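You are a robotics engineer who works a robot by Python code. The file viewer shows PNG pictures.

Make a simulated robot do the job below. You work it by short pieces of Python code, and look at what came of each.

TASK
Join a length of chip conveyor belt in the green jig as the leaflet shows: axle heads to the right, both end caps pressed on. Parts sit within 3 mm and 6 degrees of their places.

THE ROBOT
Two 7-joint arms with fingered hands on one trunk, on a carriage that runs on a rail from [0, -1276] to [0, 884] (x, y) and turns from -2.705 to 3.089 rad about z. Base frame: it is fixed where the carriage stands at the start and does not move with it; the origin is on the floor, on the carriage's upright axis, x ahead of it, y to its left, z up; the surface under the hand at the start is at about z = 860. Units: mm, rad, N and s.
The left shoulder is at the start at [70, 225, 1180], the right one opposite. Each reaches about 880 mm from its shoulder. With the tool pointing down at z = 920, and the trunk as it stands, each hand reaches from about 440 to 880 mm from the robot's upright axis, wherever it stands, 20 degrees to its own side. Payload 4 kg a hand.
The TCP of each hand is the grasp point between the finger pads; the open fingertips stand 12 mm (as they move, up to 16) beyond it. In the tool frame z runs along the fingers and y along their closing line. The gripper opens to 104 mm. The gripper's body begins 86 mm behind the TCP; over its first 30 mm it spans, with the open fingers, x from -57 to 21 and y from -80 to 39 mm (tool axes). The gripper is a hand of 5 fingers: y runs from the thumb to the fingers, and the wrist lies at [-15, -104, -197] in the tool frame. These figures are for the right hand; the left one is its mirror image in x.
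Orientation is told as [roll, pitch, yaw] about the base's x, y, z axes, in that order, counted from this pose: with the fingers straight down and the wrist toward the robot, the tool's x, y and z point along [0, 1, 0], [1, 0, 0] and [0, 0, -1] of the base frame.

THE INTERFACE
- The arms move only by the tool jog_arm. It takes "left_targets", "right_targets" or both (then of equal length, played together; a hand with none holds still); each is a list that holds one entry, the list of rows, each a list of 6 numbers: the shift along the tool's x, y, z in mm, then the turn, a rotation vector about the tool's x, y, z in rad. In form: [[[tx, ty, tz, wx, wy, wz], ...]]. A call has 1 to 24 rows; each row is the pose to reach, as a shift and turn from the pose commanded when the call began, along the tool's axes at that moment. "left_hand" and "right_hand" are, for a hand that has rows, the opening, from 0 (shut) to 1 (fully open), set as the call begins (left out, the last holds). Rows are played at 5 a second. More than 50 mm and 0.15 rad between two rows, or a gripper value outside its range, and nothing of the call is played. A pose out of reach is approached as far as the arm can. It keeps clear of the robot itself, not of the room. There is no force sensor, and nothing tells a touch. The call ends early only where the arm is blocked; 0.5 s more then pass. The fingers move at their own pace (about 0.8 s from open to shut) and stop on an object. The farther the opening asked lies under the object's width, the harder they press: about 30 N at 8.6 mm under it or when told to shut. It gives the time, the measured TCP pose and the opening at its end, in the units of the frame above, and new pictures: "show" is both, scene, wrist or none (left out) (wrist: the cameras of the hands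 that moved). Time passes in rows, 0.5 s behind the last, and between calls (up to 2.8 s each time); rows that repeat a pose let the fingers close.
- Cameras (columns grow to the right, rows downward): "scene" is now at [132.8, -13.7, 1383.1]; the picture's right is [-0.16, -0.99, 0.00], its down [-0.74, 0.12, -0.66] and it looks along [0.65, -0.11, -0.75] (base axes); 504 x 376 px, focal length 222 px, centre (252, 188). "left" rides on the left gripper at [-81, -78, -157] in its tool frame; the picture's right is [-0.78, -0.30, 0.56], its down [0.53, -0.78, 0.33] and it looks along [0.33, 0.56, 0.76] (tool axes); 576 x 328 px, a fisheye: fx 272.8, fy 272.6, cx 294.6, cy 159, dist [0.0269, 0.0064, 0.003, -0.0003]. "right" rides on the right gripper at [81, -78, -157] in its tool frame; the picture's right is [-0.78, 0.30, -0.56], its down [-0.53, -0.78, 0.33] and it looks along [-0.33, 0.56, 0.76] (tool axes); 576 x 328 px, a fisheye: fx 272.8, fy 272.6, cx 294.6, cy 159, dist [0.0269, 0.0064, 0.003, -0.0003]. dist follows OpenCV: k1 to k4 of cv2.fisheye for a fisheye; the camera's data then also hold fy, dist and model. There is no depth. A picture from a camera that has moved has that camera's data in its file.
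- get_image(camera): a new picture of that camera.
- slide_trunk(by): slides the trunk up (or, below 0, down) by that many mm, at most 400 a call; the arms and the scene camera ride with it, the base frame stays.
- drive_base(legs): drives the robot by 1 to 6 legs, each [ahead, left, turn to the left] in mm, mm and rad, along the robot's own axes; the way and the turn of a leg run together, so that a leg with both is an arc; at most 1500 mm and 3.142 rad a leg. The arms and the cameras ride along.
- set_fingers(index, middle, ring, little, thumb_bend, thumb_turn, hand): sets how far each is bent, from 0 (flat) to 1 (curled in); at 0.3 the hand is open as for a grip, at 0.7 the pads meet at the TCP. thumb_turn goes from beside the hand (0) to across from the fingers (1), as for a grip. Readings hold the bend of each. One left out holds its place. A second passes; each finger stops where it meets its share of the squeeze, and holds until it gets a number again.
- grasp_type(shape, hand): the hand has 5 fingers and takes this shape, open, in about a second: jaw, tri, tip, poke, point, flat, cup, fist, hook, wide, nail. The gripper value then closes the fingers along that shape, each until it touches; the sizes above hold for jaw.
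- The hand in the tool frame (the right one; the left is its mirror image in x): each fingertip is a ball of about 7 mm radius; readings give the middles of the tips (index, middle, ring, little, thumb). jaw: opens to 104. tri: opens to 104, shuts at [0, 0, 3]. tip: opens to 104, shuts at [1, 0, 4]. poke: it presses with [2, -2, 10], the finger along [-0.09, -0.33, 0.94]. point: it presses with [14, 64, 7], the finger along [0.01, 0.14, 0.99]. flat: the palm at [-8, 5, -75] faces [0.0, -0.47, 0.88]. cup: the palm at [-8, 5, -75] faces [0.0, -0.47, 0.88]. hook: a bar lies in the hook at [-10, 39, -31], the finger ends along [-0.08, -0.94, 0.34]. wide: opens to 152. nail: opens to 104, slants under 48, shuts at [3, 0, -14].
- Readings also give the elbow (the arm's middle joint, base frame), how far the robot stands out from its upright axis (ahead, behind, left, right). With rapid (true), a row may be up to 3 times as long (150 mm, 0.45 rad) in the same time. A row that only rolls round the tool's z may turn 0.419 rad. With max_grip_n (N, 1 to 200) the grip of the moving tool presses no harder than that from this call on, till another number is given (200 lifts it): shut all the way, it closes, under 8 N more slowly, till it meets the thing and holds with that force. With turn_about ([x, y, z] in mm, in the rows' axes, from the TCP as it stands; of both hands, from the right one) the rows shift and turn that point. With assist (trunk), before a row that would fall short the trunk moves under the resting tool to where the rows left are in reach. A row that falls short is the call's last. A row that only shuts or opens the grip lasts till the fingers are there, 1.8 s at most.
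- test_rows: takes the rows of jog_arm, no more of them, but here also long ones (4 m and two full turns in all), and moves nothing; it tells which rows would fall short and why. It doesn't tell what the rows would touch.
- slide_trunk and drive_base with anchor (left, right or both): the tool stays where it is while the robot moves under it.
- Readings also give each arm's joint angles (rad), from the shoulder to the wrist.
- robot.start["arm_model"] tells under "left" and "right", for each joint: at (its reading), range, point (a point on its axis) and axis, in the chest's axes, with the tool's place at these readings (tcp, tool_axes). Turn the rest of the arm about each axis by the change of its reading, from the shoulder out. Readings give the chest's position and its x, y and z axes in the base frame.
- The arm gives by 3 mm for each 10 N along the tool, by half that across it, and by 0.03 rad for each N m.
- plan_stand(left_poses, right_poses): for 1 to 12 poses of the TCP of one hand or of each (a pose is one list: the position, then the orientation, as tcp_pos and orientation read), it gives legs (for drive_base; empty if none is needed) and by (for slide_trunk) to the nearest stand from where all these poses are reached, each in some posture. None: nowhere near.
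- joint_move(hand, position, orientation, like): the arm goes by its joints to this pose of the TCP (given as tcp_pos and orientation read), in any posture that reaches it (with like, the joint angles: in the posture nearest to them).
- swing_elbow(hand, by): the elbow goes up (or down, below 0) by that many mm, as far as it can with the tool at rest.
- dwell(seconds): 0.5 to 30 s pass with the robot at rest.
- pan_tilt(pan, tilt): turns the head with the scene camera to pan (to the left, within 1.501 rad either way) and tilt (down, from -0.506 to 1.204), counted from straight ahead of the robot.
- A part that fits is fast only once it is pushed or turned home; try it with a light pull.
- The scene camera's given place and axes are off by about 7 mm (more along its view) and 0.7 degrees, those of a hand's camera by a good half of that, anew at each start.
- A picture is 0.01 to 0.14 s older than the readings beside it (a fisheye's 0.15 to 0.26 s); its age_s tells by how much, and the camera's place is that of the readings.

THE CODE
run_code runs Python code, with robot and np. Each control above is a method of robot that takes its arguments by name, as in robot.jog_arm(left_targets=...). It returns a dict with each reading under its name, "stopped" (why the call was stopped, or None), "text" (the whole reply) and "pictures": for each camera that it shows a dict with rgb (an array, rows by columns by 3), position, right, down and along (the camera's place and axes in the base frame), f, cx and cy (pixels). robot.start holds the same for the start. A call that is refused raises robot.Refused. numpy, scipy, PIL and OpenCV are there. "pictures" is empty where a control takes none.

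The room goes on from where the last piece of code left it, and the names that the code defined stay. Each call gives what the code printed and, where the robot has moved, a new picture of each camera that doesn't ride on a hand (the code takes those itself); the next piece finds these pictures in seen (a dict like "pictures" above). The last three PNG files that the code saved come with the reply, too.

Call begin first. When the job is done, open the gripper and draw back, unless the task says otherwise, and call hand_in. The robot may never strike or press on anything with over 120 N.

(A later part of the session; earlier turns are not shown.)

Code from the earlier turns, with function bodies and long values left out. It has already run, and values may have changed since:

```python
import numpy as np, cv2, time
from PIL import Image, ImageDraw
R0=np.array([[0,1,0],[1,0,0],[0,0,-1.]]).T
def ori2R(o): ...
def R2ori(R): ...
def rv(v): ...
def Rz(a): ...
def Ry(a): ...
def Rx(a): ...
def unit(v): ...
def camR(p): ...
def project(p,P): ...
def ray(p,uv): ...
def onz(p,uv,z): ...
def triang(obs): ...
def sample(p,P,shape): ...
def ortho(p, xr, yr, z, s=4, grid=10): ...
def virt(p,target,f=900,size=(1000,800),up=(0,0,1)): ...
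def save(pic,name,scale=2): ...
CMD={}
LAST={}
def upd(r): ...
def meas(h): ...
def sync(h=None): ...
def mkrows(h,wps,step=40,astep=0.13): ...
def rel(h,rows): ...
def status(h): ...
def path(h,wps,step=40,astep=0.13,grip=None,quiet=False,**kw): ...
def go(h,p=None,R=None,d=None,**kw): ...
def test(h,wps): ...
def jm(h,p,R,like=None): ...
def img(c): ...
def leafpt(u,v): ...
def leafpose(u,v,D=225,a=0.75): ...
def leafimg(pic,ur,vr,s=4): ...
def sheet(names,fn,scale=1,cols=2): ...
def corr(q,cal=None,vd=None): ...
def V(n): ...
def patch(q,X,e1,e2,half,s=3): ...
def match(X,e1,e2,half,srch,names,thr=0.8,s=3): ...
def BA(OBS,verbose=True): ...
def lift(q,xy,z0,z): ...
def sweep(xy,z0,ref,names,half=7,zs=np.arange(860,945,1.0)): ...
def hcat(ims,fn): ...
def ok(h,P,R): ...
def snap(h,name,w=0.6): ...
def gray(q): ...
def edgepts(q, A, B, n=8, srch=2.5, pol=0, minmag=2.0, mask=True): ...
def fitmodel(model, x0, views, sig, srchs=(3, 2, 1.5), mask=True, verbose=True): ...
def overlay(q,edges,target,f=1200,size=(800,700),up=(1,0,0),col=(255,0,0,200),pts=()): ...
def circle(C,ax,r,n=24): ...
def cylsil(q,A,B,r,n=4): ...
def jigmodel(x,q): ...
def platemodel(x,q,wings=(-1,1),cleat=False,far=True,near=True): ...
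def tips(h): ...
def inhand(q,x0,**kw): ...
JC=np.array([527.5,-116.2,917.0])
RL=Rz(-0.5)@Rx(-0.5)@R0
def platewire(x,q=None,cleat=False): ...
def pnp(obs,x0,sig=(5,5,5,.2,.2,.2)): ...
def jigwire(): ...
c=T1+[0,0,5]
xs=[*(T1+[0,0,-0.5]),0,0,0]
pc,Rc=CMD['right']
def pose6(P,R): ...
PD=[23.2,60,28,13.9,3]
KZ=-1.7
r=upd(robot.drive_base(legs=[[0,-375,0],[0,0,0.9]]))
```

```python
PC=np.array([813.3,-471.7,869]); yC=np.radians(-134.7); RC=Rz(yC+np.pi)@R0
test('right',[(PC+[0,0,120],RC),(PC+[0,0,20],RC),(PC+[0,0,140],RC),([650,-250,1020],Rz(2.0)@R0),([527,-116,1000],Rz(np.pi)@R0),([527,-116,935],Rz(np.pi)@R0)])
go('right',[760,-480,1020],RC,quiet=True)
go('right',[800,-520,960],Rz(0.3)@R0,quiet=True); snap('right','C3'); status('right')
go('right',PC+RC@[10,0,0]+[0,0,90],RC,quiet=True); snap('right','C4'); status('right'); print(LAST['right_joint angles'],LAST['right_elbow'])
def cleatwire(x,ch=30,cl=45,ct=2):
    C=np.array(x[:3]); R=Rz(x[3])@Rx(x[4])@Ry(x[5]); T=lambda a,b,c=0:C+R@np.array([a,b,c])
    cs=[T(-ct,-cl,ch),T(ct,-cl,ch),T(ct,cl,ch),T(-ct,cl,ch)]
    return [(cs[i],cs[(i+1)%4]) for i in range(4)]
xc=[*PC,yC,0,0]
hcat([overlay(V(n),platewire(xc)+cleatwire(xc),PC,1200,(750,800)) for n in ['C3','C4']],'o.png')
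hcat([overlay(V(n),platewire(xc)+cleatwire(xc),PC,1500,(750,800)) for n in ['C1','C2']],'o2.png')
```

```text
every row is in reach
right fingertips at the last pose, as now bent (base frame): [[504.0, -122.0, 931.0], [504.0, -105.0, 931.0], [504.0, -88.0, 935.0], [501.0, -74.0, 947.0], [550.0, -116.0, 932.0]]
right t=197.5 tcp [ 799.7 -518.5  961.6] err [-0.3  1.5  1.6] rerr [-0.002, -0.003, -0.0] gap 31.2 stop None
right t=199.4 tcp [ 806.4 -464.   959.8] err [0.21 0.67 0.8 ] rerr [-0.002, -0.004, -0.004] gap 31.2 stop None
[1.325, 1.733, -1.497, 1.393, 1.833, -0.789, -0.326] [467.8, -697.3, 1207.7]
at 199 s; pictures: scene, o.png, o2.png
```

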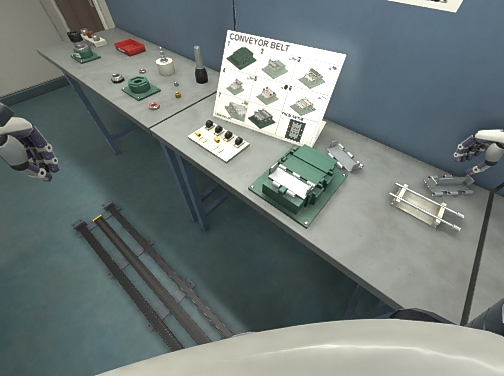

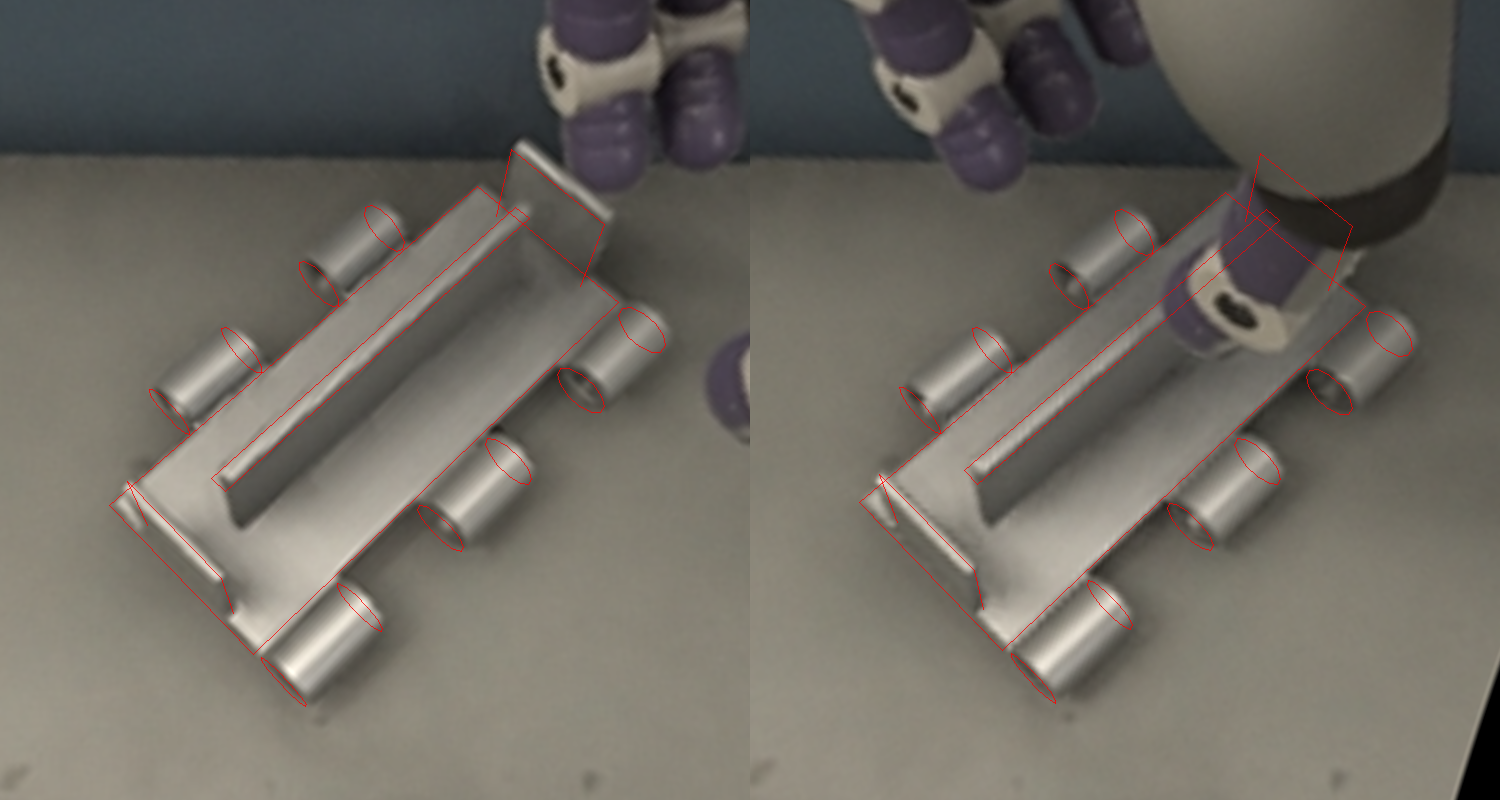

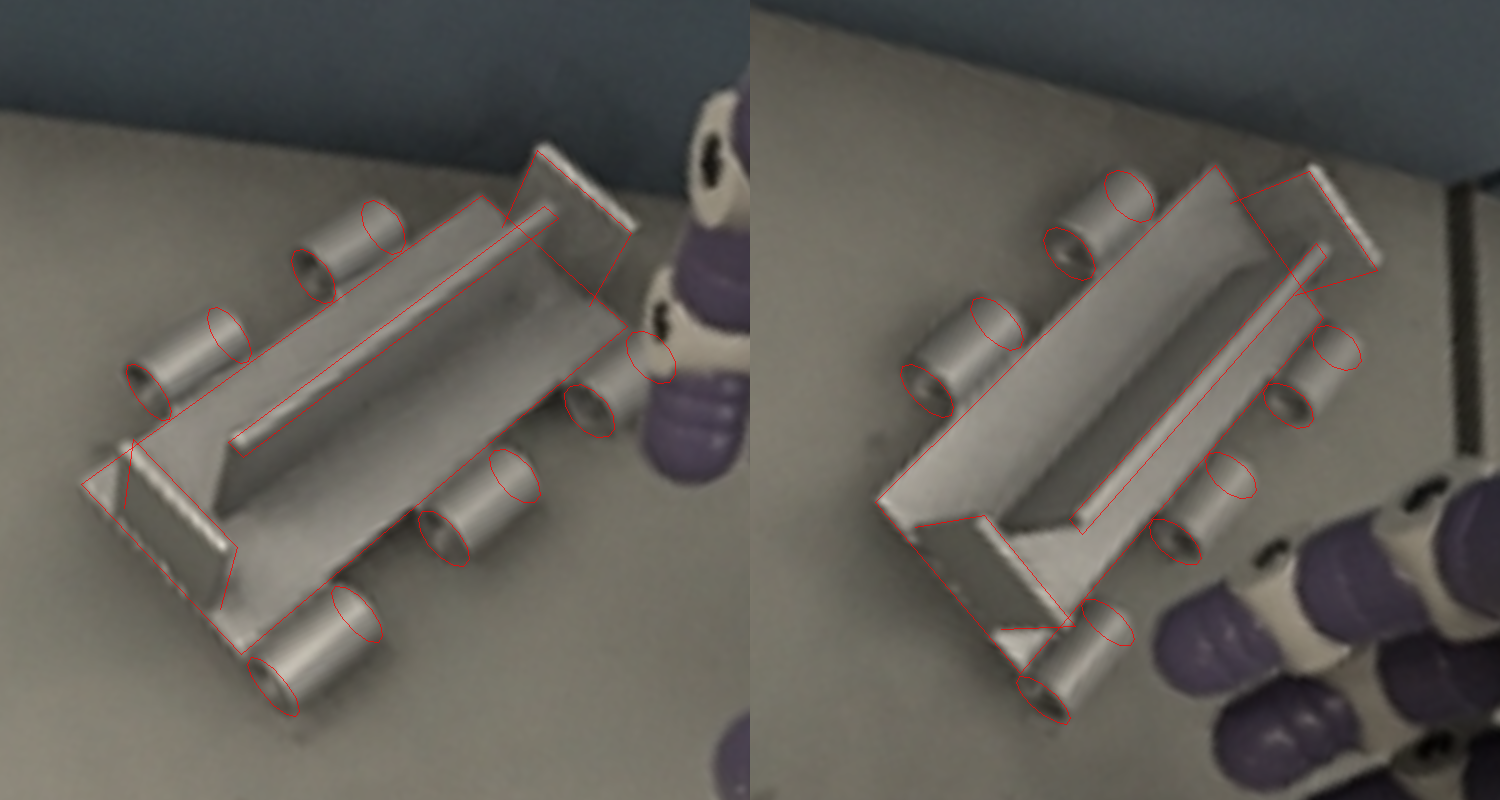

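```python
GC=PC+RC@[9,0,0]+[0.3,-0.3,0]; GC[2]=889
go('right',GC+[0,0,30],RC,quiet=True)
go('right',GC,RC,step=8)
pc,Rc=CMD['right']; path('right',[(pc,Rc)]*3,grip=0.1,max_grip_n=20,quiet=True)
path('right',[(pc,Rc)]*3,grip=0.0)
print(LAST['right_fingertips'])
snap('right','g',0.5)
go('right',d=[0,0,24],step=6,quiet=True)
snap('right','g2'); status('right'); print(LAST['right_fingertips'])
xc2=np.array(xc)+[0,0,24,0,0,0]
hcat([overlay(V('g'),platewire(xc)+cleatwire(xc),PC,1000,(750,800)),overlay(V('g2'),platewire(xc2)+cleatwire(xc2),xc2[:3],1000,(750,800))],'o.png')
```

```text
right t=201.4 tcp [ 806.1 -465.9  889.5] err [-1.1  -0.23  0.5 ] rerr [-0.002, -0.004, -0.004] gap 31.2 stop None
right t=204.3 tcp [ 807.5 -466.4  889.5] err [ 0.3  -0.73  0.5 ] rerr [-0.002, -0.004, -0.004] gap 5.4 stop None
[[5.6, 8.0, 3.3], [-9.8, 7.7, 3.2], [-26.6, 7.1, 0.1], [-43.0, 7.0, -11.6], [1.4, -6.0, 1.5]]
right t=206.6 tcp [ 806.  -465.4  912.8] err [-1.2   0.27 -0.2 ] rerr [-0.003, -0.001, -0.004] gap 4.1 stop None
[[6.8, 6.8, 3.7], [-11.4, 5.9, 3.3], [-27.0, 7.3, -0.5], [-41.9, 5.2, -13.2], [1.4, -6.0, 1.5]]
at 207 s; pictures: scene, o.png
```

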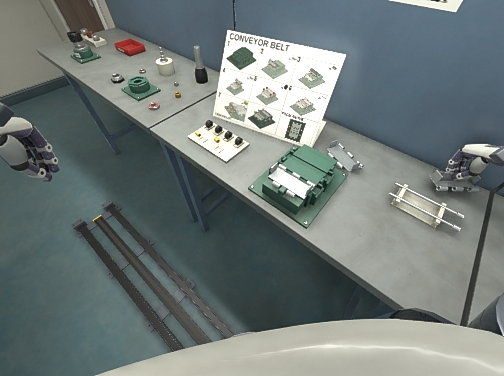

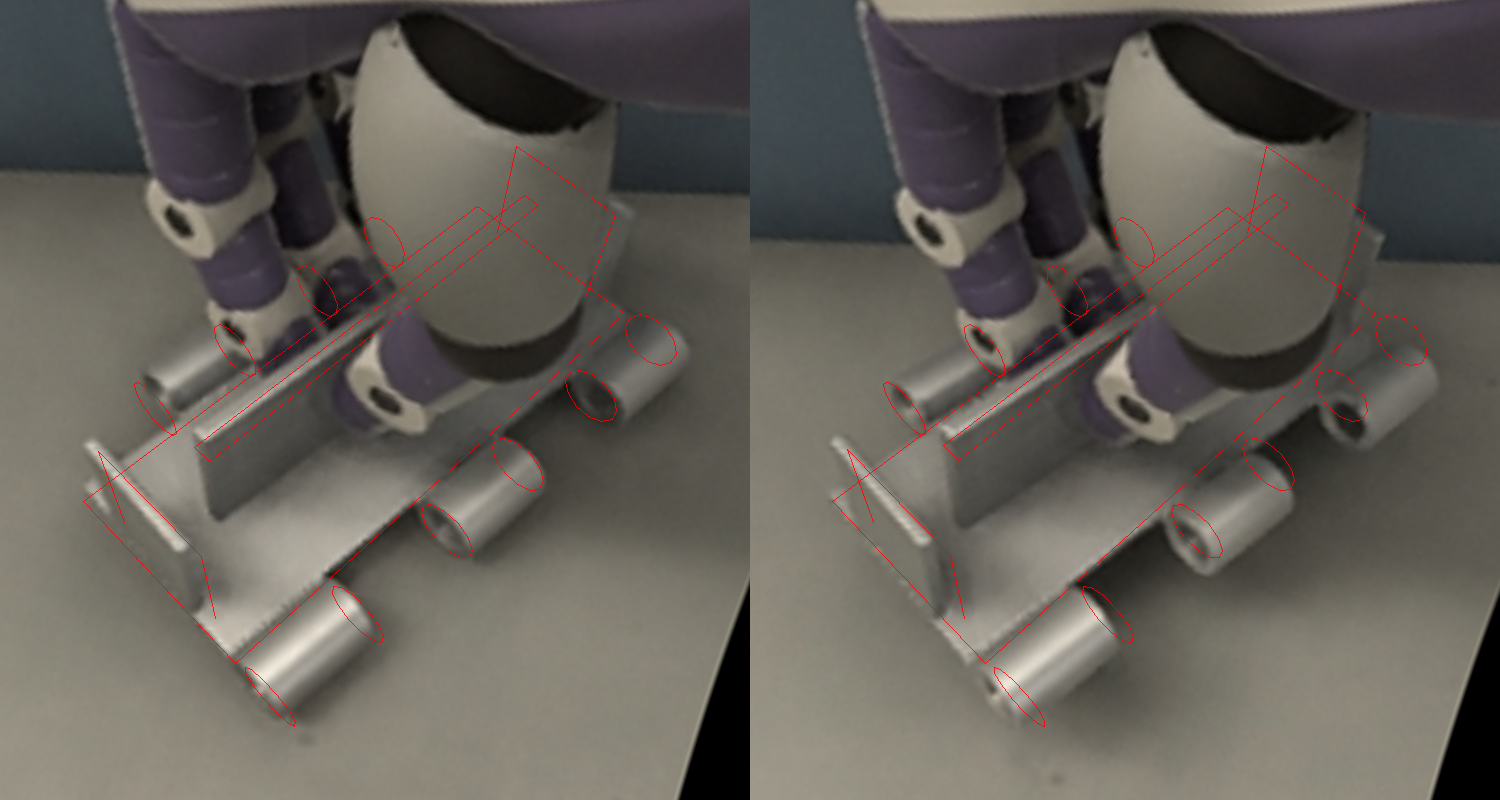

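```python
T2=JC+[0,0,3.7]
R180=Rz(np.pi)@R0
path('right',[(CMD['right'][0]+[-10,0,90],RC),([650,-280,1010],Rz(2.0)@R0),(T2+[0,-9,80],R180)],step=25,astep=0.09)
go('right',T2+[0,-9,60],R180,step=10)
print(LAST['right_joint angles'],LAST['right_elbow'],LAST['right_fingertips'])
q=snap('right','hr'); save(q,'right.png',2)
x=np.array([*(T2+[0,0,40]),0,0,0])
vr=virt(V('hr'),x[:3],1200,(1000,900),up=(1,0,0)); Image.fromarray(vr['rgb']).save('v.png')
overlay(V('hr'),platewire(x)+cleatwire(x),x[:3],1200,(1000,900)).save('o.png')
```

```text
right t=213.7 tcp [ 527.8 -124.6  999.6] err [ 0.3  0.6 -1.1] rerr [-0.002, -0.004, 0.001] gap 1.8 stop None
right t=214.6 tcp [ 527.  -125.5  979.4] err [-0.5 -0.3 -1.3] rerr [-0.004, -0.002, 0.002] gap 2.3 stop None
[1.445, 0.838, -1.429, 1.346, 2.117, -1.702, -1.693] [556.4, -420.5, 1168.3] [[3.8, 6.8, 2.4], [-11.6, 5.5, 1.8], [-26.5, 6.5, -1.5], [-41.9, 5.2, -13.2], [0.2, -6.7, 1.6]]
at 215 s; pictures: scene, right.png, v.png, o.png
```

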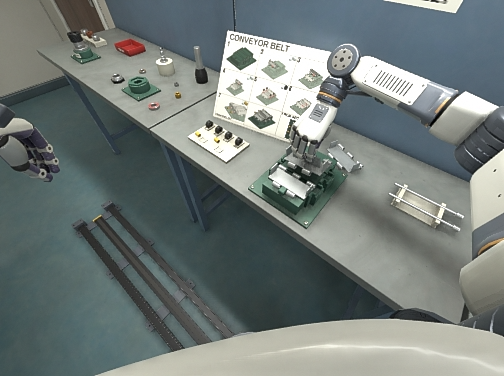

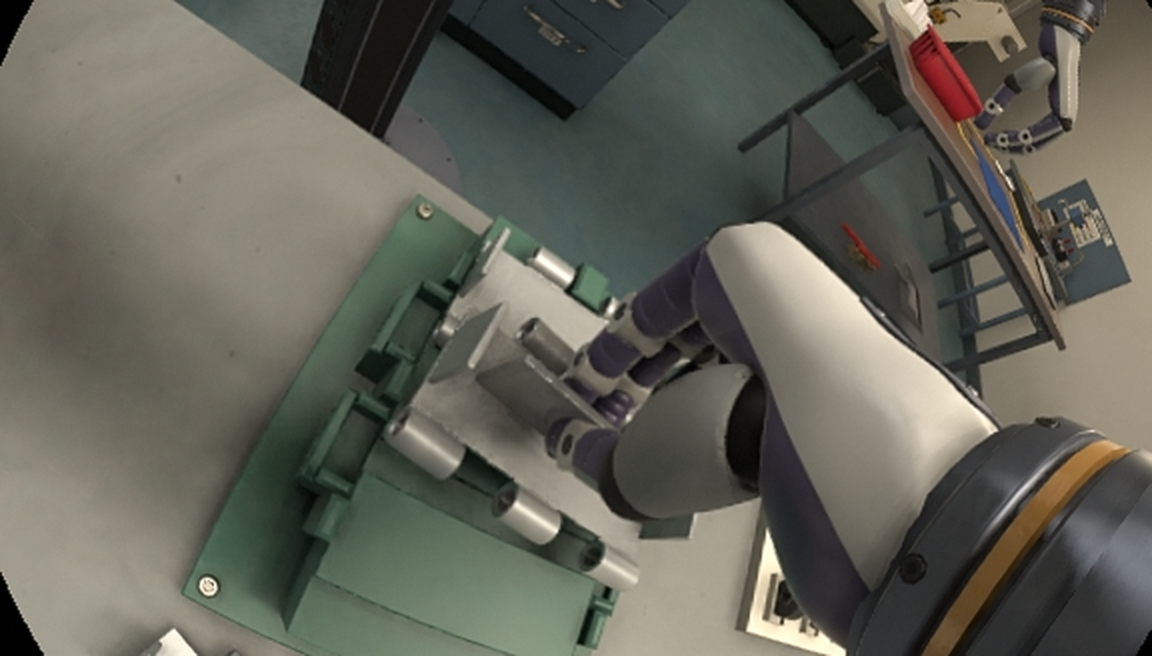

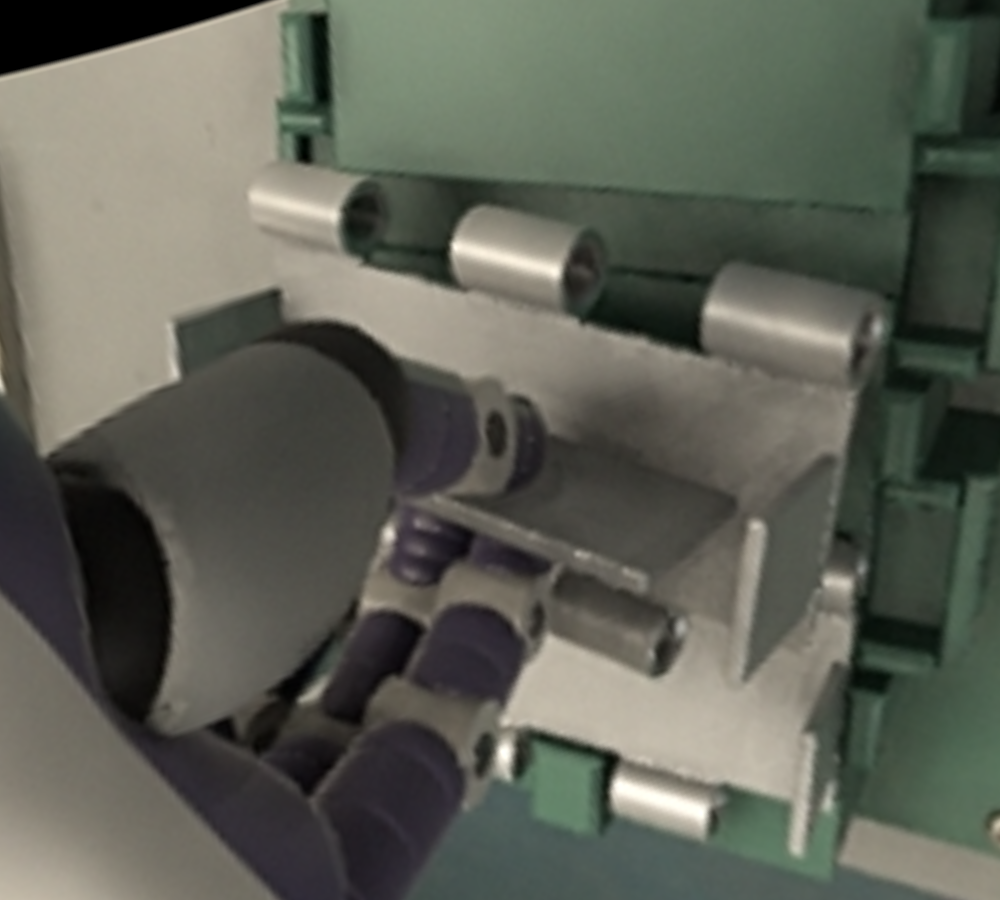

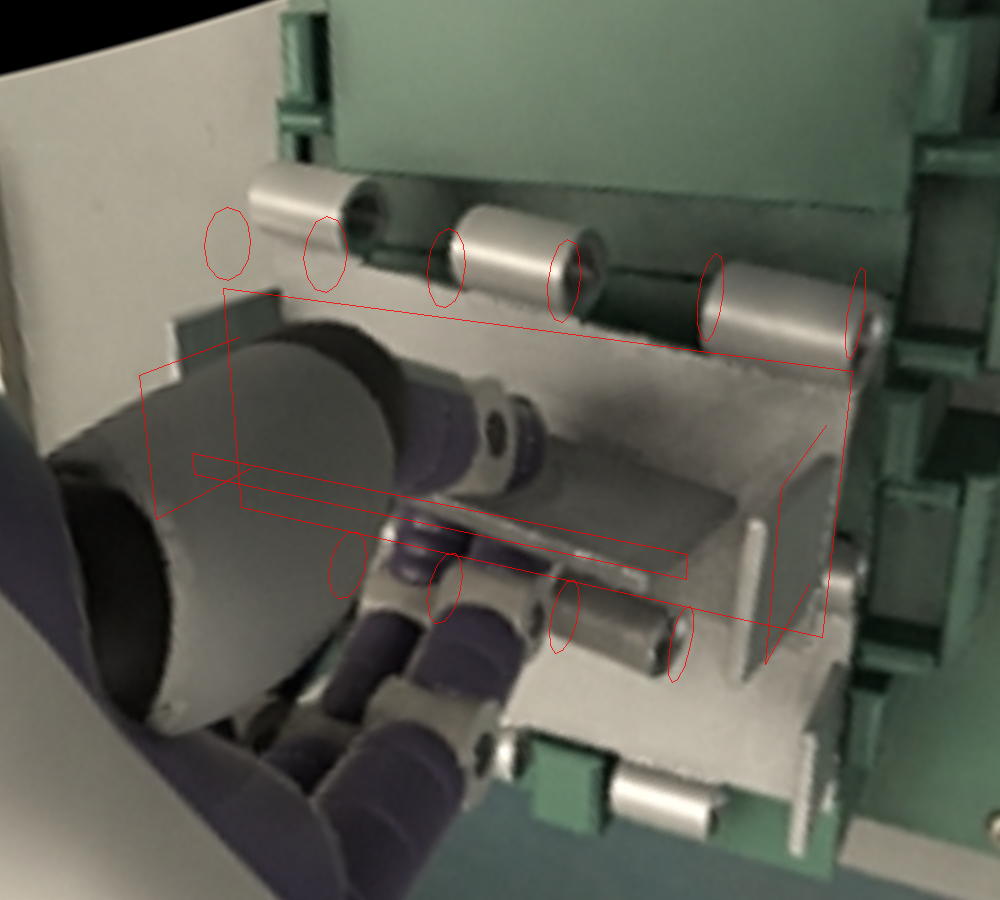

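```python
hw,hl,wh,ww,wt=PD
obs=[(vr,(31.7,36.7,KZ),(364,215)),(vr,(31.7,-11.3,KZ),(584,270)),(vr,(31.7,-59.3,KZ),(868,337)),(vr,(-31.7,-35.3,KZ),(668,643)),(vr,(ww,-hl,wh),(765,520)),(vr,(-ww,-hl,wh),(746,680)),(vr,(ww,-hl,0),(836,455)),(vr,(ww,hl-wt,wh),(174,322)),(vr,(ww,hl-wt,0),(280,289)),(vr,(2,-45,30),(648,577)),(vr,(2,-45,0),(737,497)),(vr,(hw,-hl,0),(856,392))]
x=pnp(obs,x,sig=(10,10,10,.3,.3,.3))
overlay(V('hr'),platewire(x)+cleatwire(x),T2+[0,0,40],1200,(1000,900)).save('o.png')
R=Rz(x[3])@Rx(x[4])@Ry(x[5]); print((tips('right')-x[:3])@R)
```

```text
pose [ 530.57 -116.8   957.41] [-4.74 -8.3  -2.23] res mm [-0.03  0.51 -0.13  0.1  -0.81  0.15  0.18 -0.29  0.35  0.03 -1.    1.59  0.99 -0.33 -0.41 -0.08  0.15 -0.16  0.6  -1.59  0.58 -0.62 -0.45  0.64]
[[ -7.4  -19.98  16.39]
 [ -8.48  -0.92  20.66]
 [-10.53  13.24  26.08]
 [-10.03  26.9   39.82]
 [  5.39 -12.73  18.17]]
at 215 s; pictures: o.png
```

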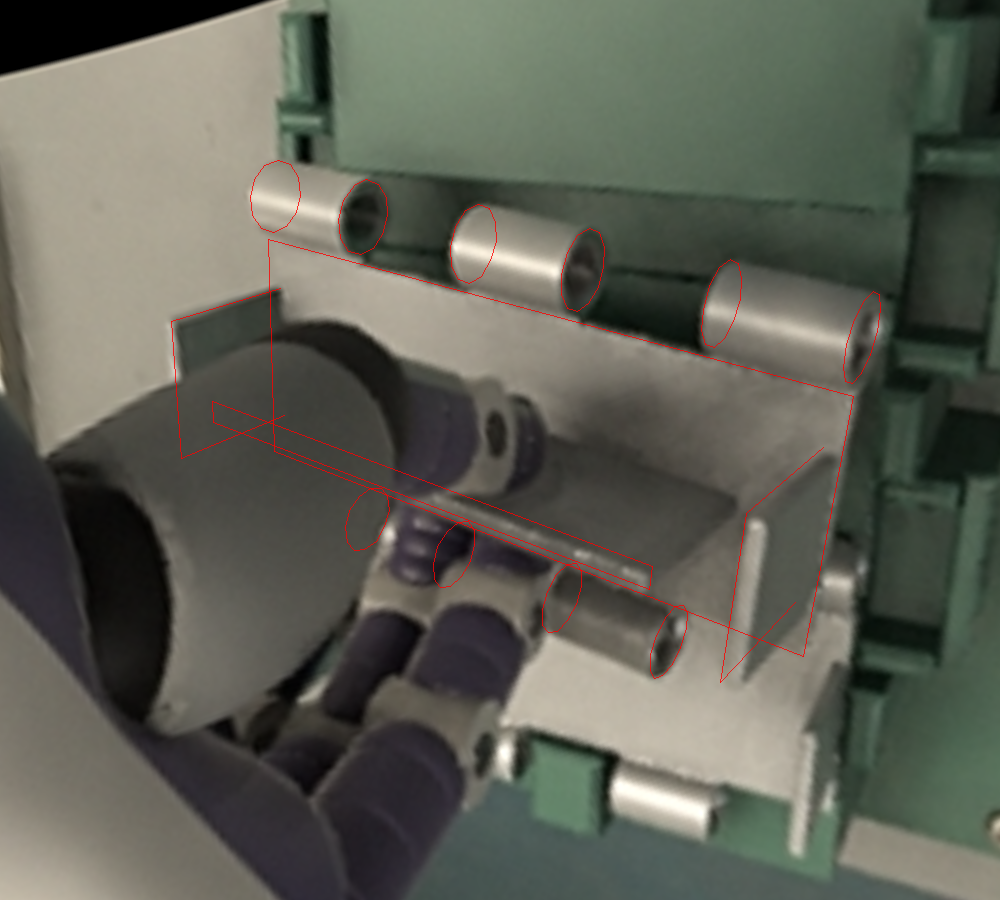

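```python
def xR(x): return Rz(x[3])@Rx(x[4])@Ry(x[5])
def servo(h,x,xt,**kw):
    D=xR(xt)@xR(x).T; pc,Rc=CMD[h]
    return go(h,np.array(xt[:3])+D@(pc-np.array(x[:3])),D@Rc,**kw)
xt=np.array([*(T2+[0.3,0,18]),0,0,0])
servo('right',x,xt,step=8,astep=0.05)
q=snap('right','hr2',0.5)
vr=virt(V('hr2'),xt[:3],1200,(1000,900),up=(1,0,0)); Image.fromarray(vr['rgb']).save('v.png')
overlay(V('hr2'),platewire(xt)+cleatwire(xt),xt[:3],1200,(1000,900)).save('o.png')
print(LAST['right_fingertips'])
```

```text
right t=216.3 tcp [ 525.4 -128.2  960.8] err [-0.89 -0.11  0.22] rerr [-0.006, -0.002, 0.001] gap 2.2 stop None
[[6.7, 5.9, 2.9], [-11.6, 5.5, 1.8], [-26.5, 6.5, -1.5], [-41.9, 5.2, -13.2], [1.5, -7.4, 2.1]]
at 217 s; pictures: scene, v.png, o.png
```

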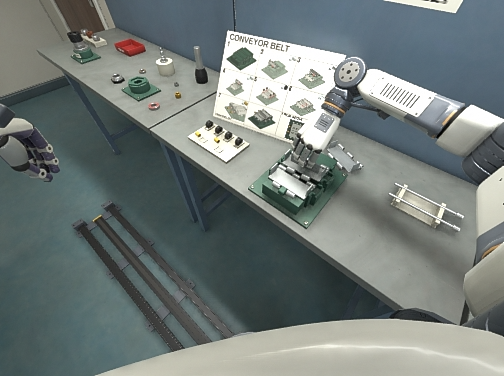

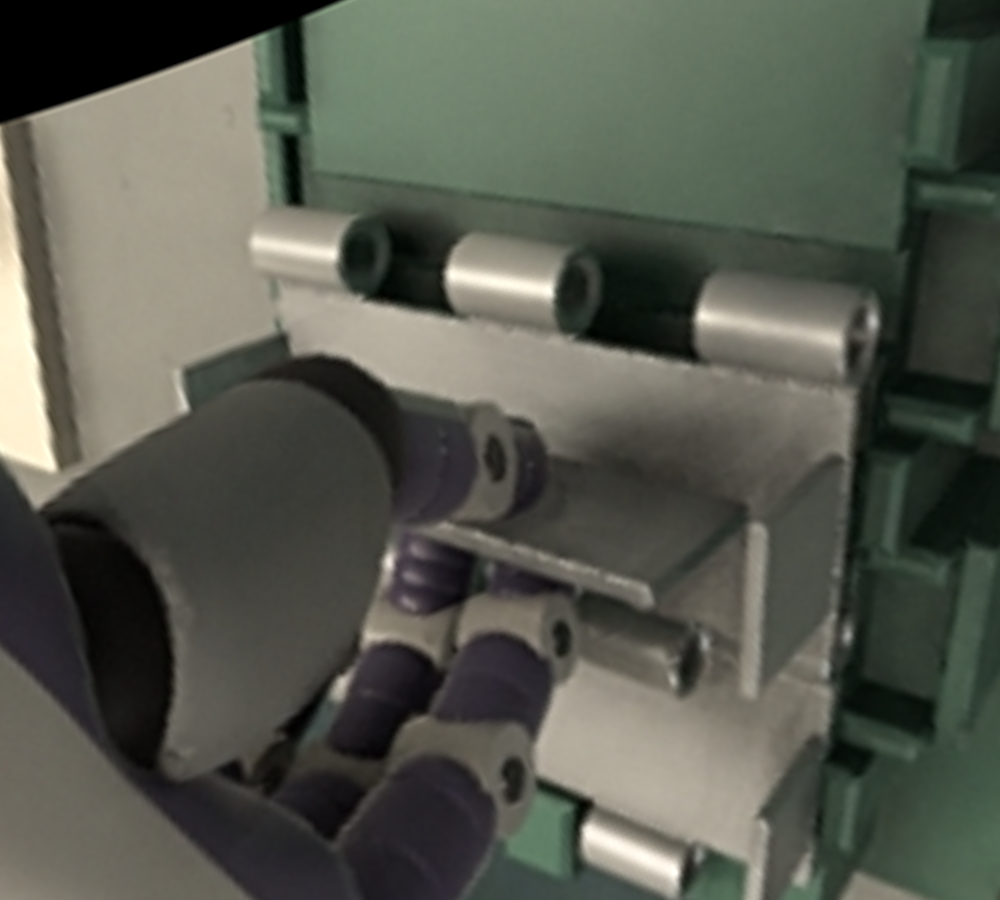

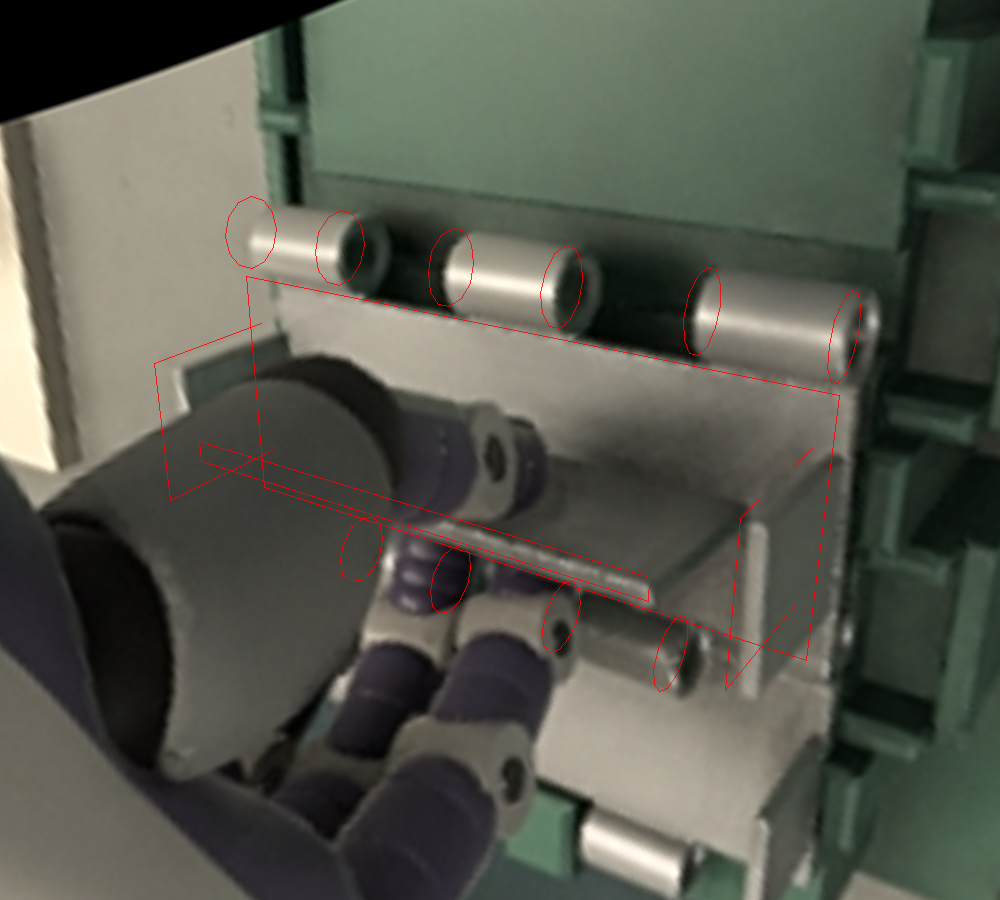

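```python
obs=[(vr,(31.7,36.7,KZ),(364,255)),(vr,(31.7,-11.3,KZ),(577,291)),(vr,(31.7,-59.3,KZ),(861,335)),(vr,(-31.7,-35.3,KZ),(690,661)),(vr,(ww,-hl,wh),(766,524)),(vr,(-ww,-hl,wh),(758,698)),(vr,(ww,-hl,0),(842,458)),(vr,(ww,hl-wt,wh),(182,370)),(vr,(ww,hl-wt,0),(286,335)),(vr,(2,-45,30),(651,587)),(vr,(2,-45,0),(745,505)),(vr,(hw,-hl,0),(855,392))]
x=pnp(obs,xt,sig=(10,10,10,.3,.3,.3))
xp1=[464.5,-116.3,920.7,-0.003,0,0]
overlay(V('hr2'),jigwire()+platewire(xp1),xt[:3],900,(1000,900)).save('o.png')
overlay(V('hr2'),platewire(x)+cleatwire(x),xt[:3],1200,(1000,900)).save('o2.png')
print((tips('right')-x[:3])@xR(x))
```

```text
pose [ 526.97 -119.42  937.43] [ 1.77 -3.04  0.35] res mm [-0.28  0.32 -0.02  0.05 -0.63  0.24  0.21  0.1   0.    0.01 -0.64  0.65  0.66 -0.45 -0.54  0.09  0.45 -0.44  0.68 -1.09  0.61 -0.16 -0.48  0.64]
[[ -7.2  -16.    18.83]
 [ -7.69   1.75  23.43]
 [ -9.35  15.66  29.55]
 [ -8.52  28.59  43.97]
 [  5.84 -10.34  20.42]]
at 217 s; pictures: o.png, o2.png
```

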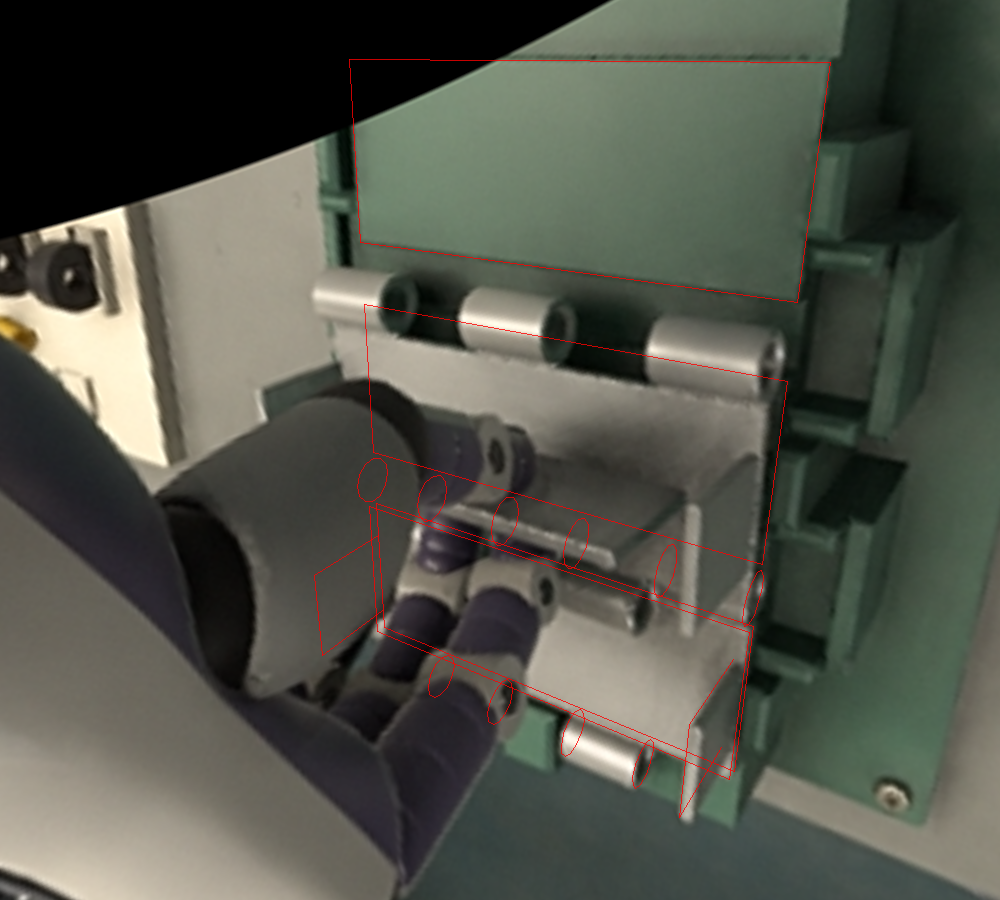

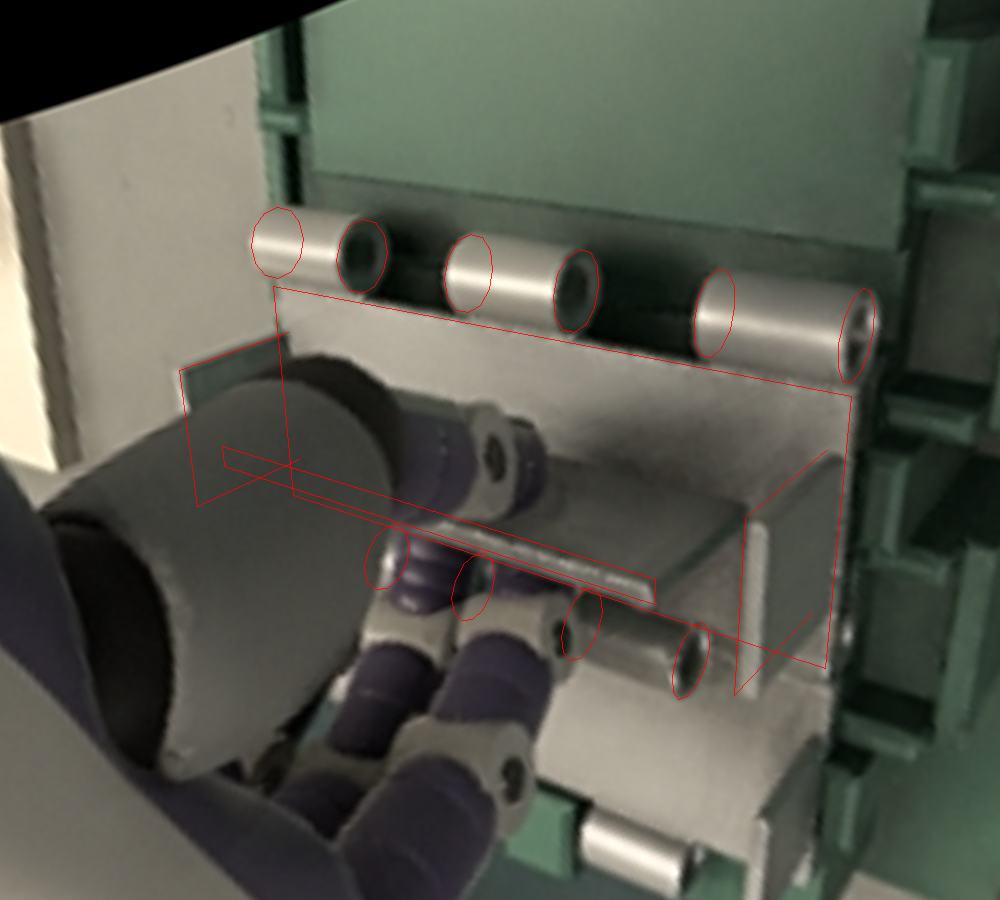

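```python
def servopose(h,x,xt):
    D=xR(xt)@xR(x).T; pc,Rc=CMD[h]
    return np.array(xt[:3])+D@(pc-np.array(x[:3])),D@Rc
P,R=servopose('right',x,[527.8,-115.6,936.5,0,0.015,0])
path('right',[(P,R),(P+[0,0,-4],R),(P+[0,0,-8],R),(P+[0,0,-11],R)],max_grip_n=30)
q=snap('right','hr2',0)
xt=np.array([527.8,-116.2,925,0,0,0])
vr=virt(V('hr2'),xt[:3],1200,(1000,900),up=(1,0,0)); Image.fromarray(vr['rgb']).save('v.png')
overlay(V('hr2'),platewire(xt)+cleatwire(xt),xt[:3],1200,(1000,900)).save('o.png')
```

```text
right t=217.9 tcp [ 527.  -126.4  952.7] err [ 0.29 -0.59  4.7 ] rerr [-0.001, -0.003, -0.004] gap 0.6 stop None
at 218 s; pictures: scene, v.png, o.png
```

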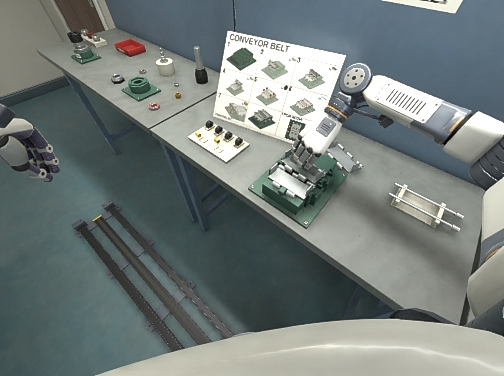

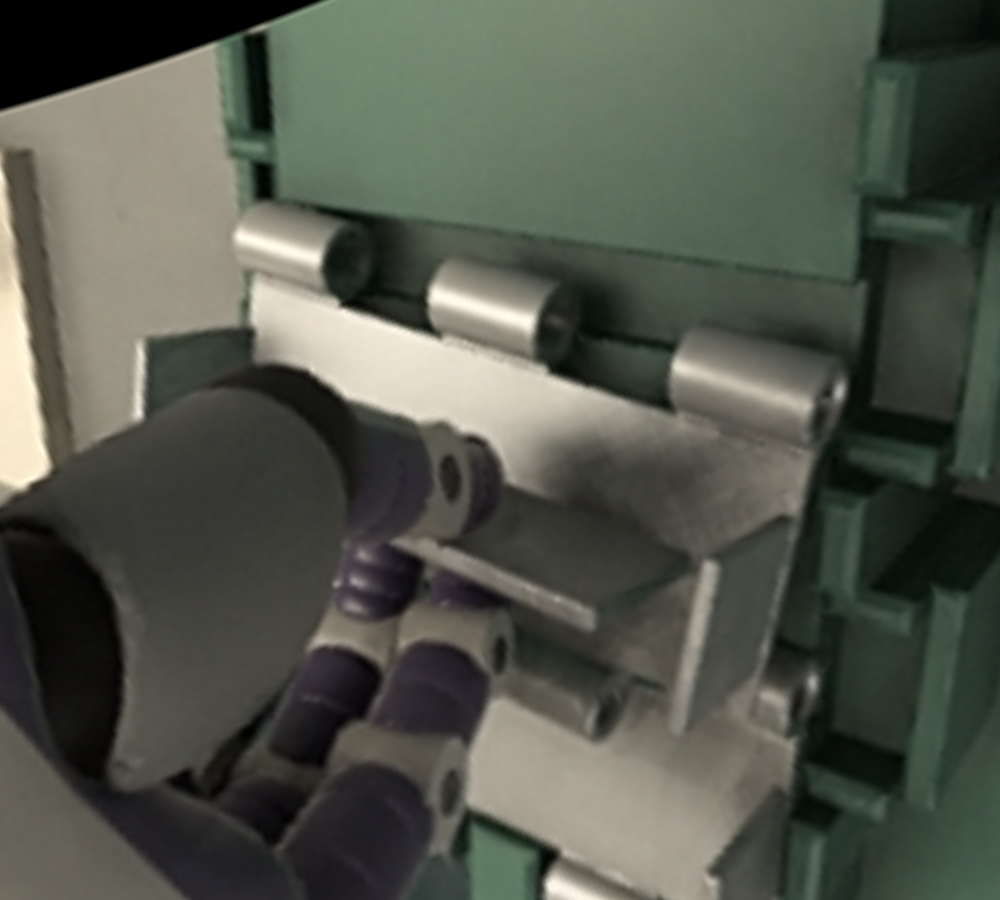

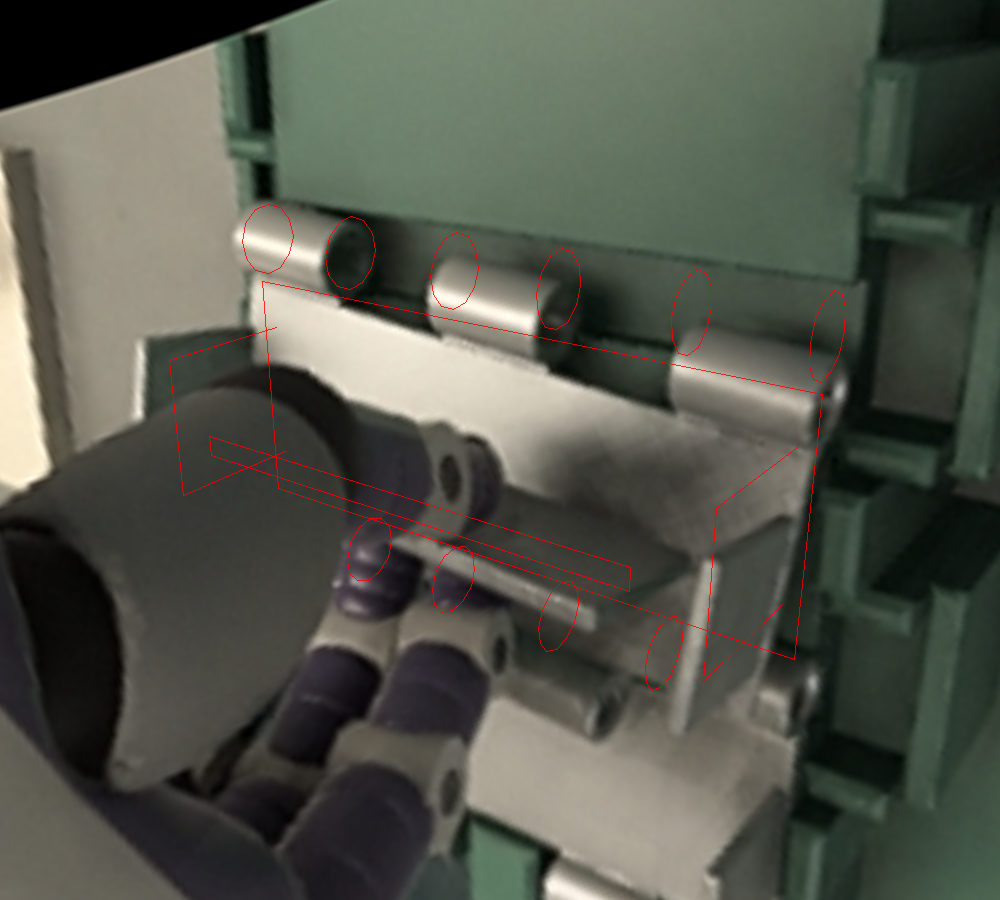

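```python
go('right',d=[0,0,14],step=5)
q=snap('right','h1',0.5); print(LAST['right_fingertips'])
q=snap('right','h2',1.5); print(LAST['right_fingertips'])
c=np.array([527.8,-116.2,938])
vr1=virt(V('h1'),c,1200,(1000,900),up=(1,0,0)); Image.fromarray(vr1['rgb']).save('v1.png')
vr=virt(V('h2'),c,1200,(1000,900),up=(1,0,0)); Image.fromarray(vr['rgb']).save('v.png')
```

```text
right t=218.8 tcp [ 526.5 -125.6  959.1] err [-0.21  0.21 -2.9 ] rerr [-0.005, -0.001, -0.002] gap 0.7 stop None
[[5.2, 6.5, 3.6], [-9.6, 5.2, 2.9], [-26.5, 4.0, -1.4], [-41.9, 5.2, -13.2], [0.4, -6.0, 2.0]]
[[5.2, 6.5, 3.6], [-9.6, 5.2, 2.9], [-26.5, 4.0, -1.4], [-41.9, 5.2, -13.2], [0.4, -6.0, 2.0]]
at 221 s; pictures: scene, v1.png, v.png
```

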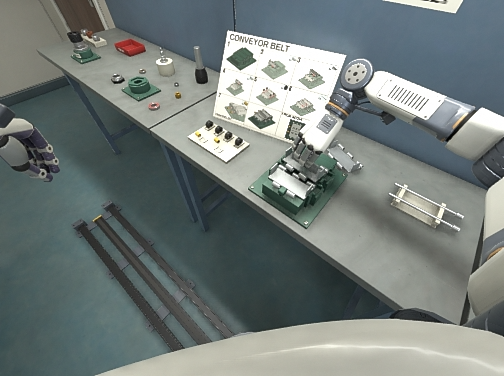

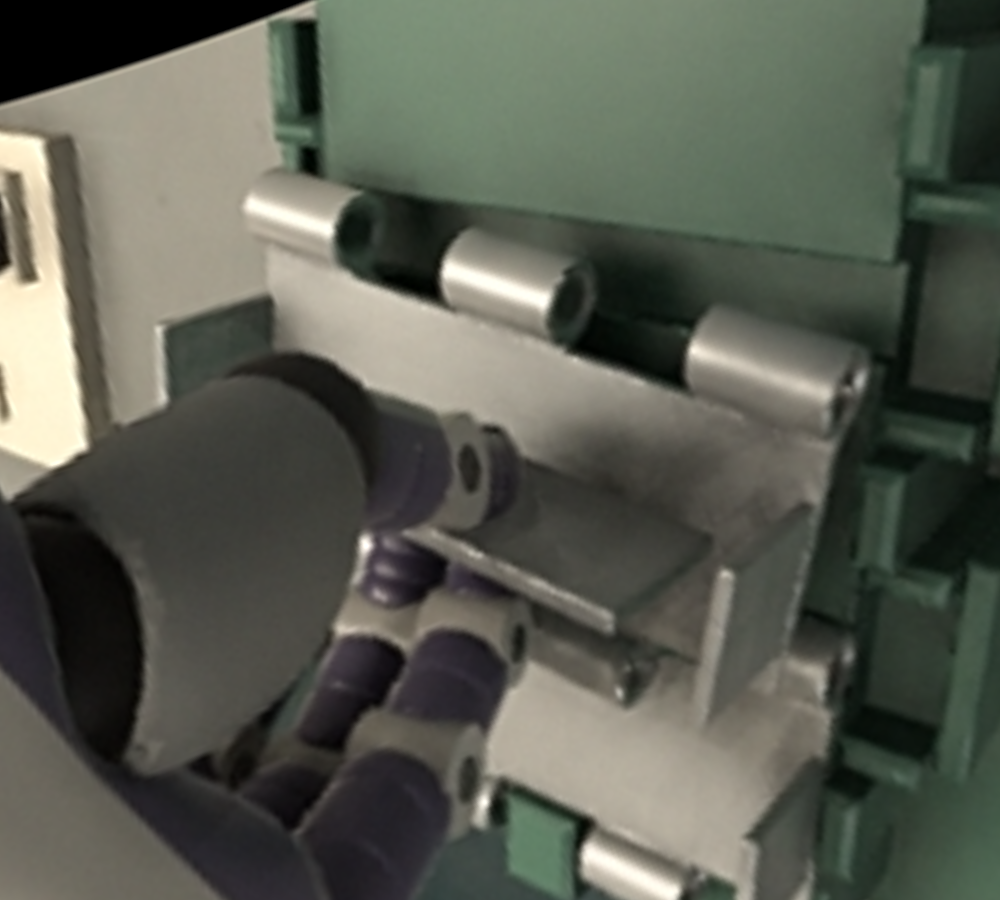

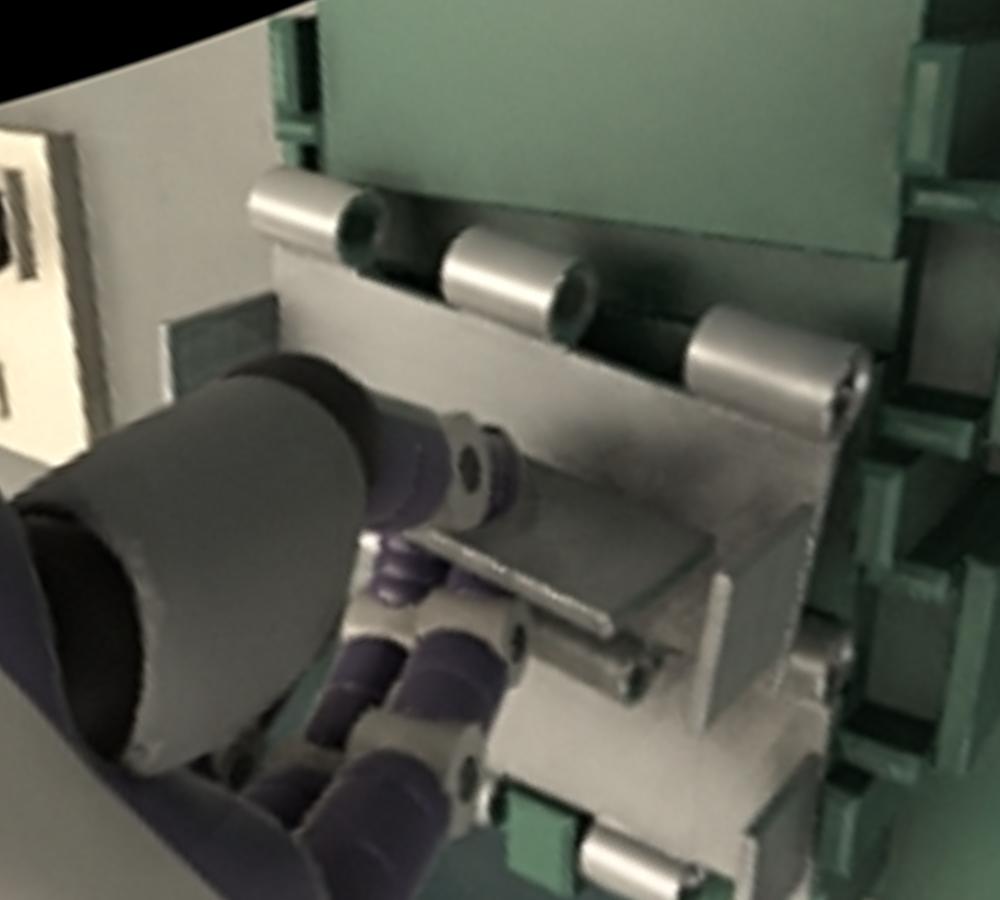

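```python
obs=[(vr,(31.7,36.7,KZ),(362,228)),(vr,(31.7,-11.3,KZ),(572,299)),(vr,(31.7,-59.3,KZ),(850,391)),(vr,(-31.7,-35.3,KZ),(640,672)),(vr,(ww,-hl,wh),(731,577)),(vr,(-ww,-hl,wh),(705,730)),(vr,(ww,-hl,0),(812,507)),(vr,(ww,hl-wt,wh),(170,325)),(vr,(ww,hl-wt,0),(277,293)),(vr,(2,-45,30),(612,622)),(vr,(2,-45,0),(714,540)),(vr,(hw,-hl,0),(833,447)),(vr,(hw,hl,0),(272,250))]
x=pnp(obs,[*c,0,0,0],sig=(10,10,10,.3,.3,.3))
print((tips('right')-x[:3])@xR(x))
xt=np.array([527.8,-116.0,937.5,0,0.01,0])
servo('right',x,xt,step=8,astep=0.05)
q=snap('right','h3',0.5); print(LAST['right_fingertips'])
vr=virt(V('h3'),c,1200,(1000,900),up=(1,0,0)); Image.fromarray(vr['rgb']).save('v.png')
overlay(V('h3'),platewire(xt)+cleatwire(xt),c,1200,(1000,900)).save('o.png')
overlay(V('h3'),jigwire()+platewire(xp1),c,900,(1000,900)).save('o2.png')
```

```text
pose [ 527.79 -116.21  938.94] [-6.73 -1.   -0.52] res mm [ 0.12  0.61  0.25  0.51 -0.92  0.3   0.37  0.05  0.02 -0.06 -1.15  1.31  0.95 -0.33 -0.65  0.28  0.57  0.18  0.77 -1.65  0.5  -0.8  -0.27  0.48 -0.5  -0.93]
[[ -6.52 -14.76  18.46]
 [ -7.54  -0.47  22.47]
 [ -8.78  15.02  30.46]
 [-11.71  27.03  45.47]
 [  5.13  -8.4   20.83]]
right t=221.8 tcp [ 527.9 -126.2  959.7] err [-0.16  0.08 -0.58] rerr [-0.004, -0.006, -0.002] gap 0.2 stop None
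[[5.2, 6.5, 3.6], [-9.6, 5.2, 2.9], [-26.5, 4.0, -1.4], [-41.9, 5.2, -13.2], [0.4, -6.0, 2.0]]
at 222 s; pictures: scene, v.png, o.png, o2.png
```

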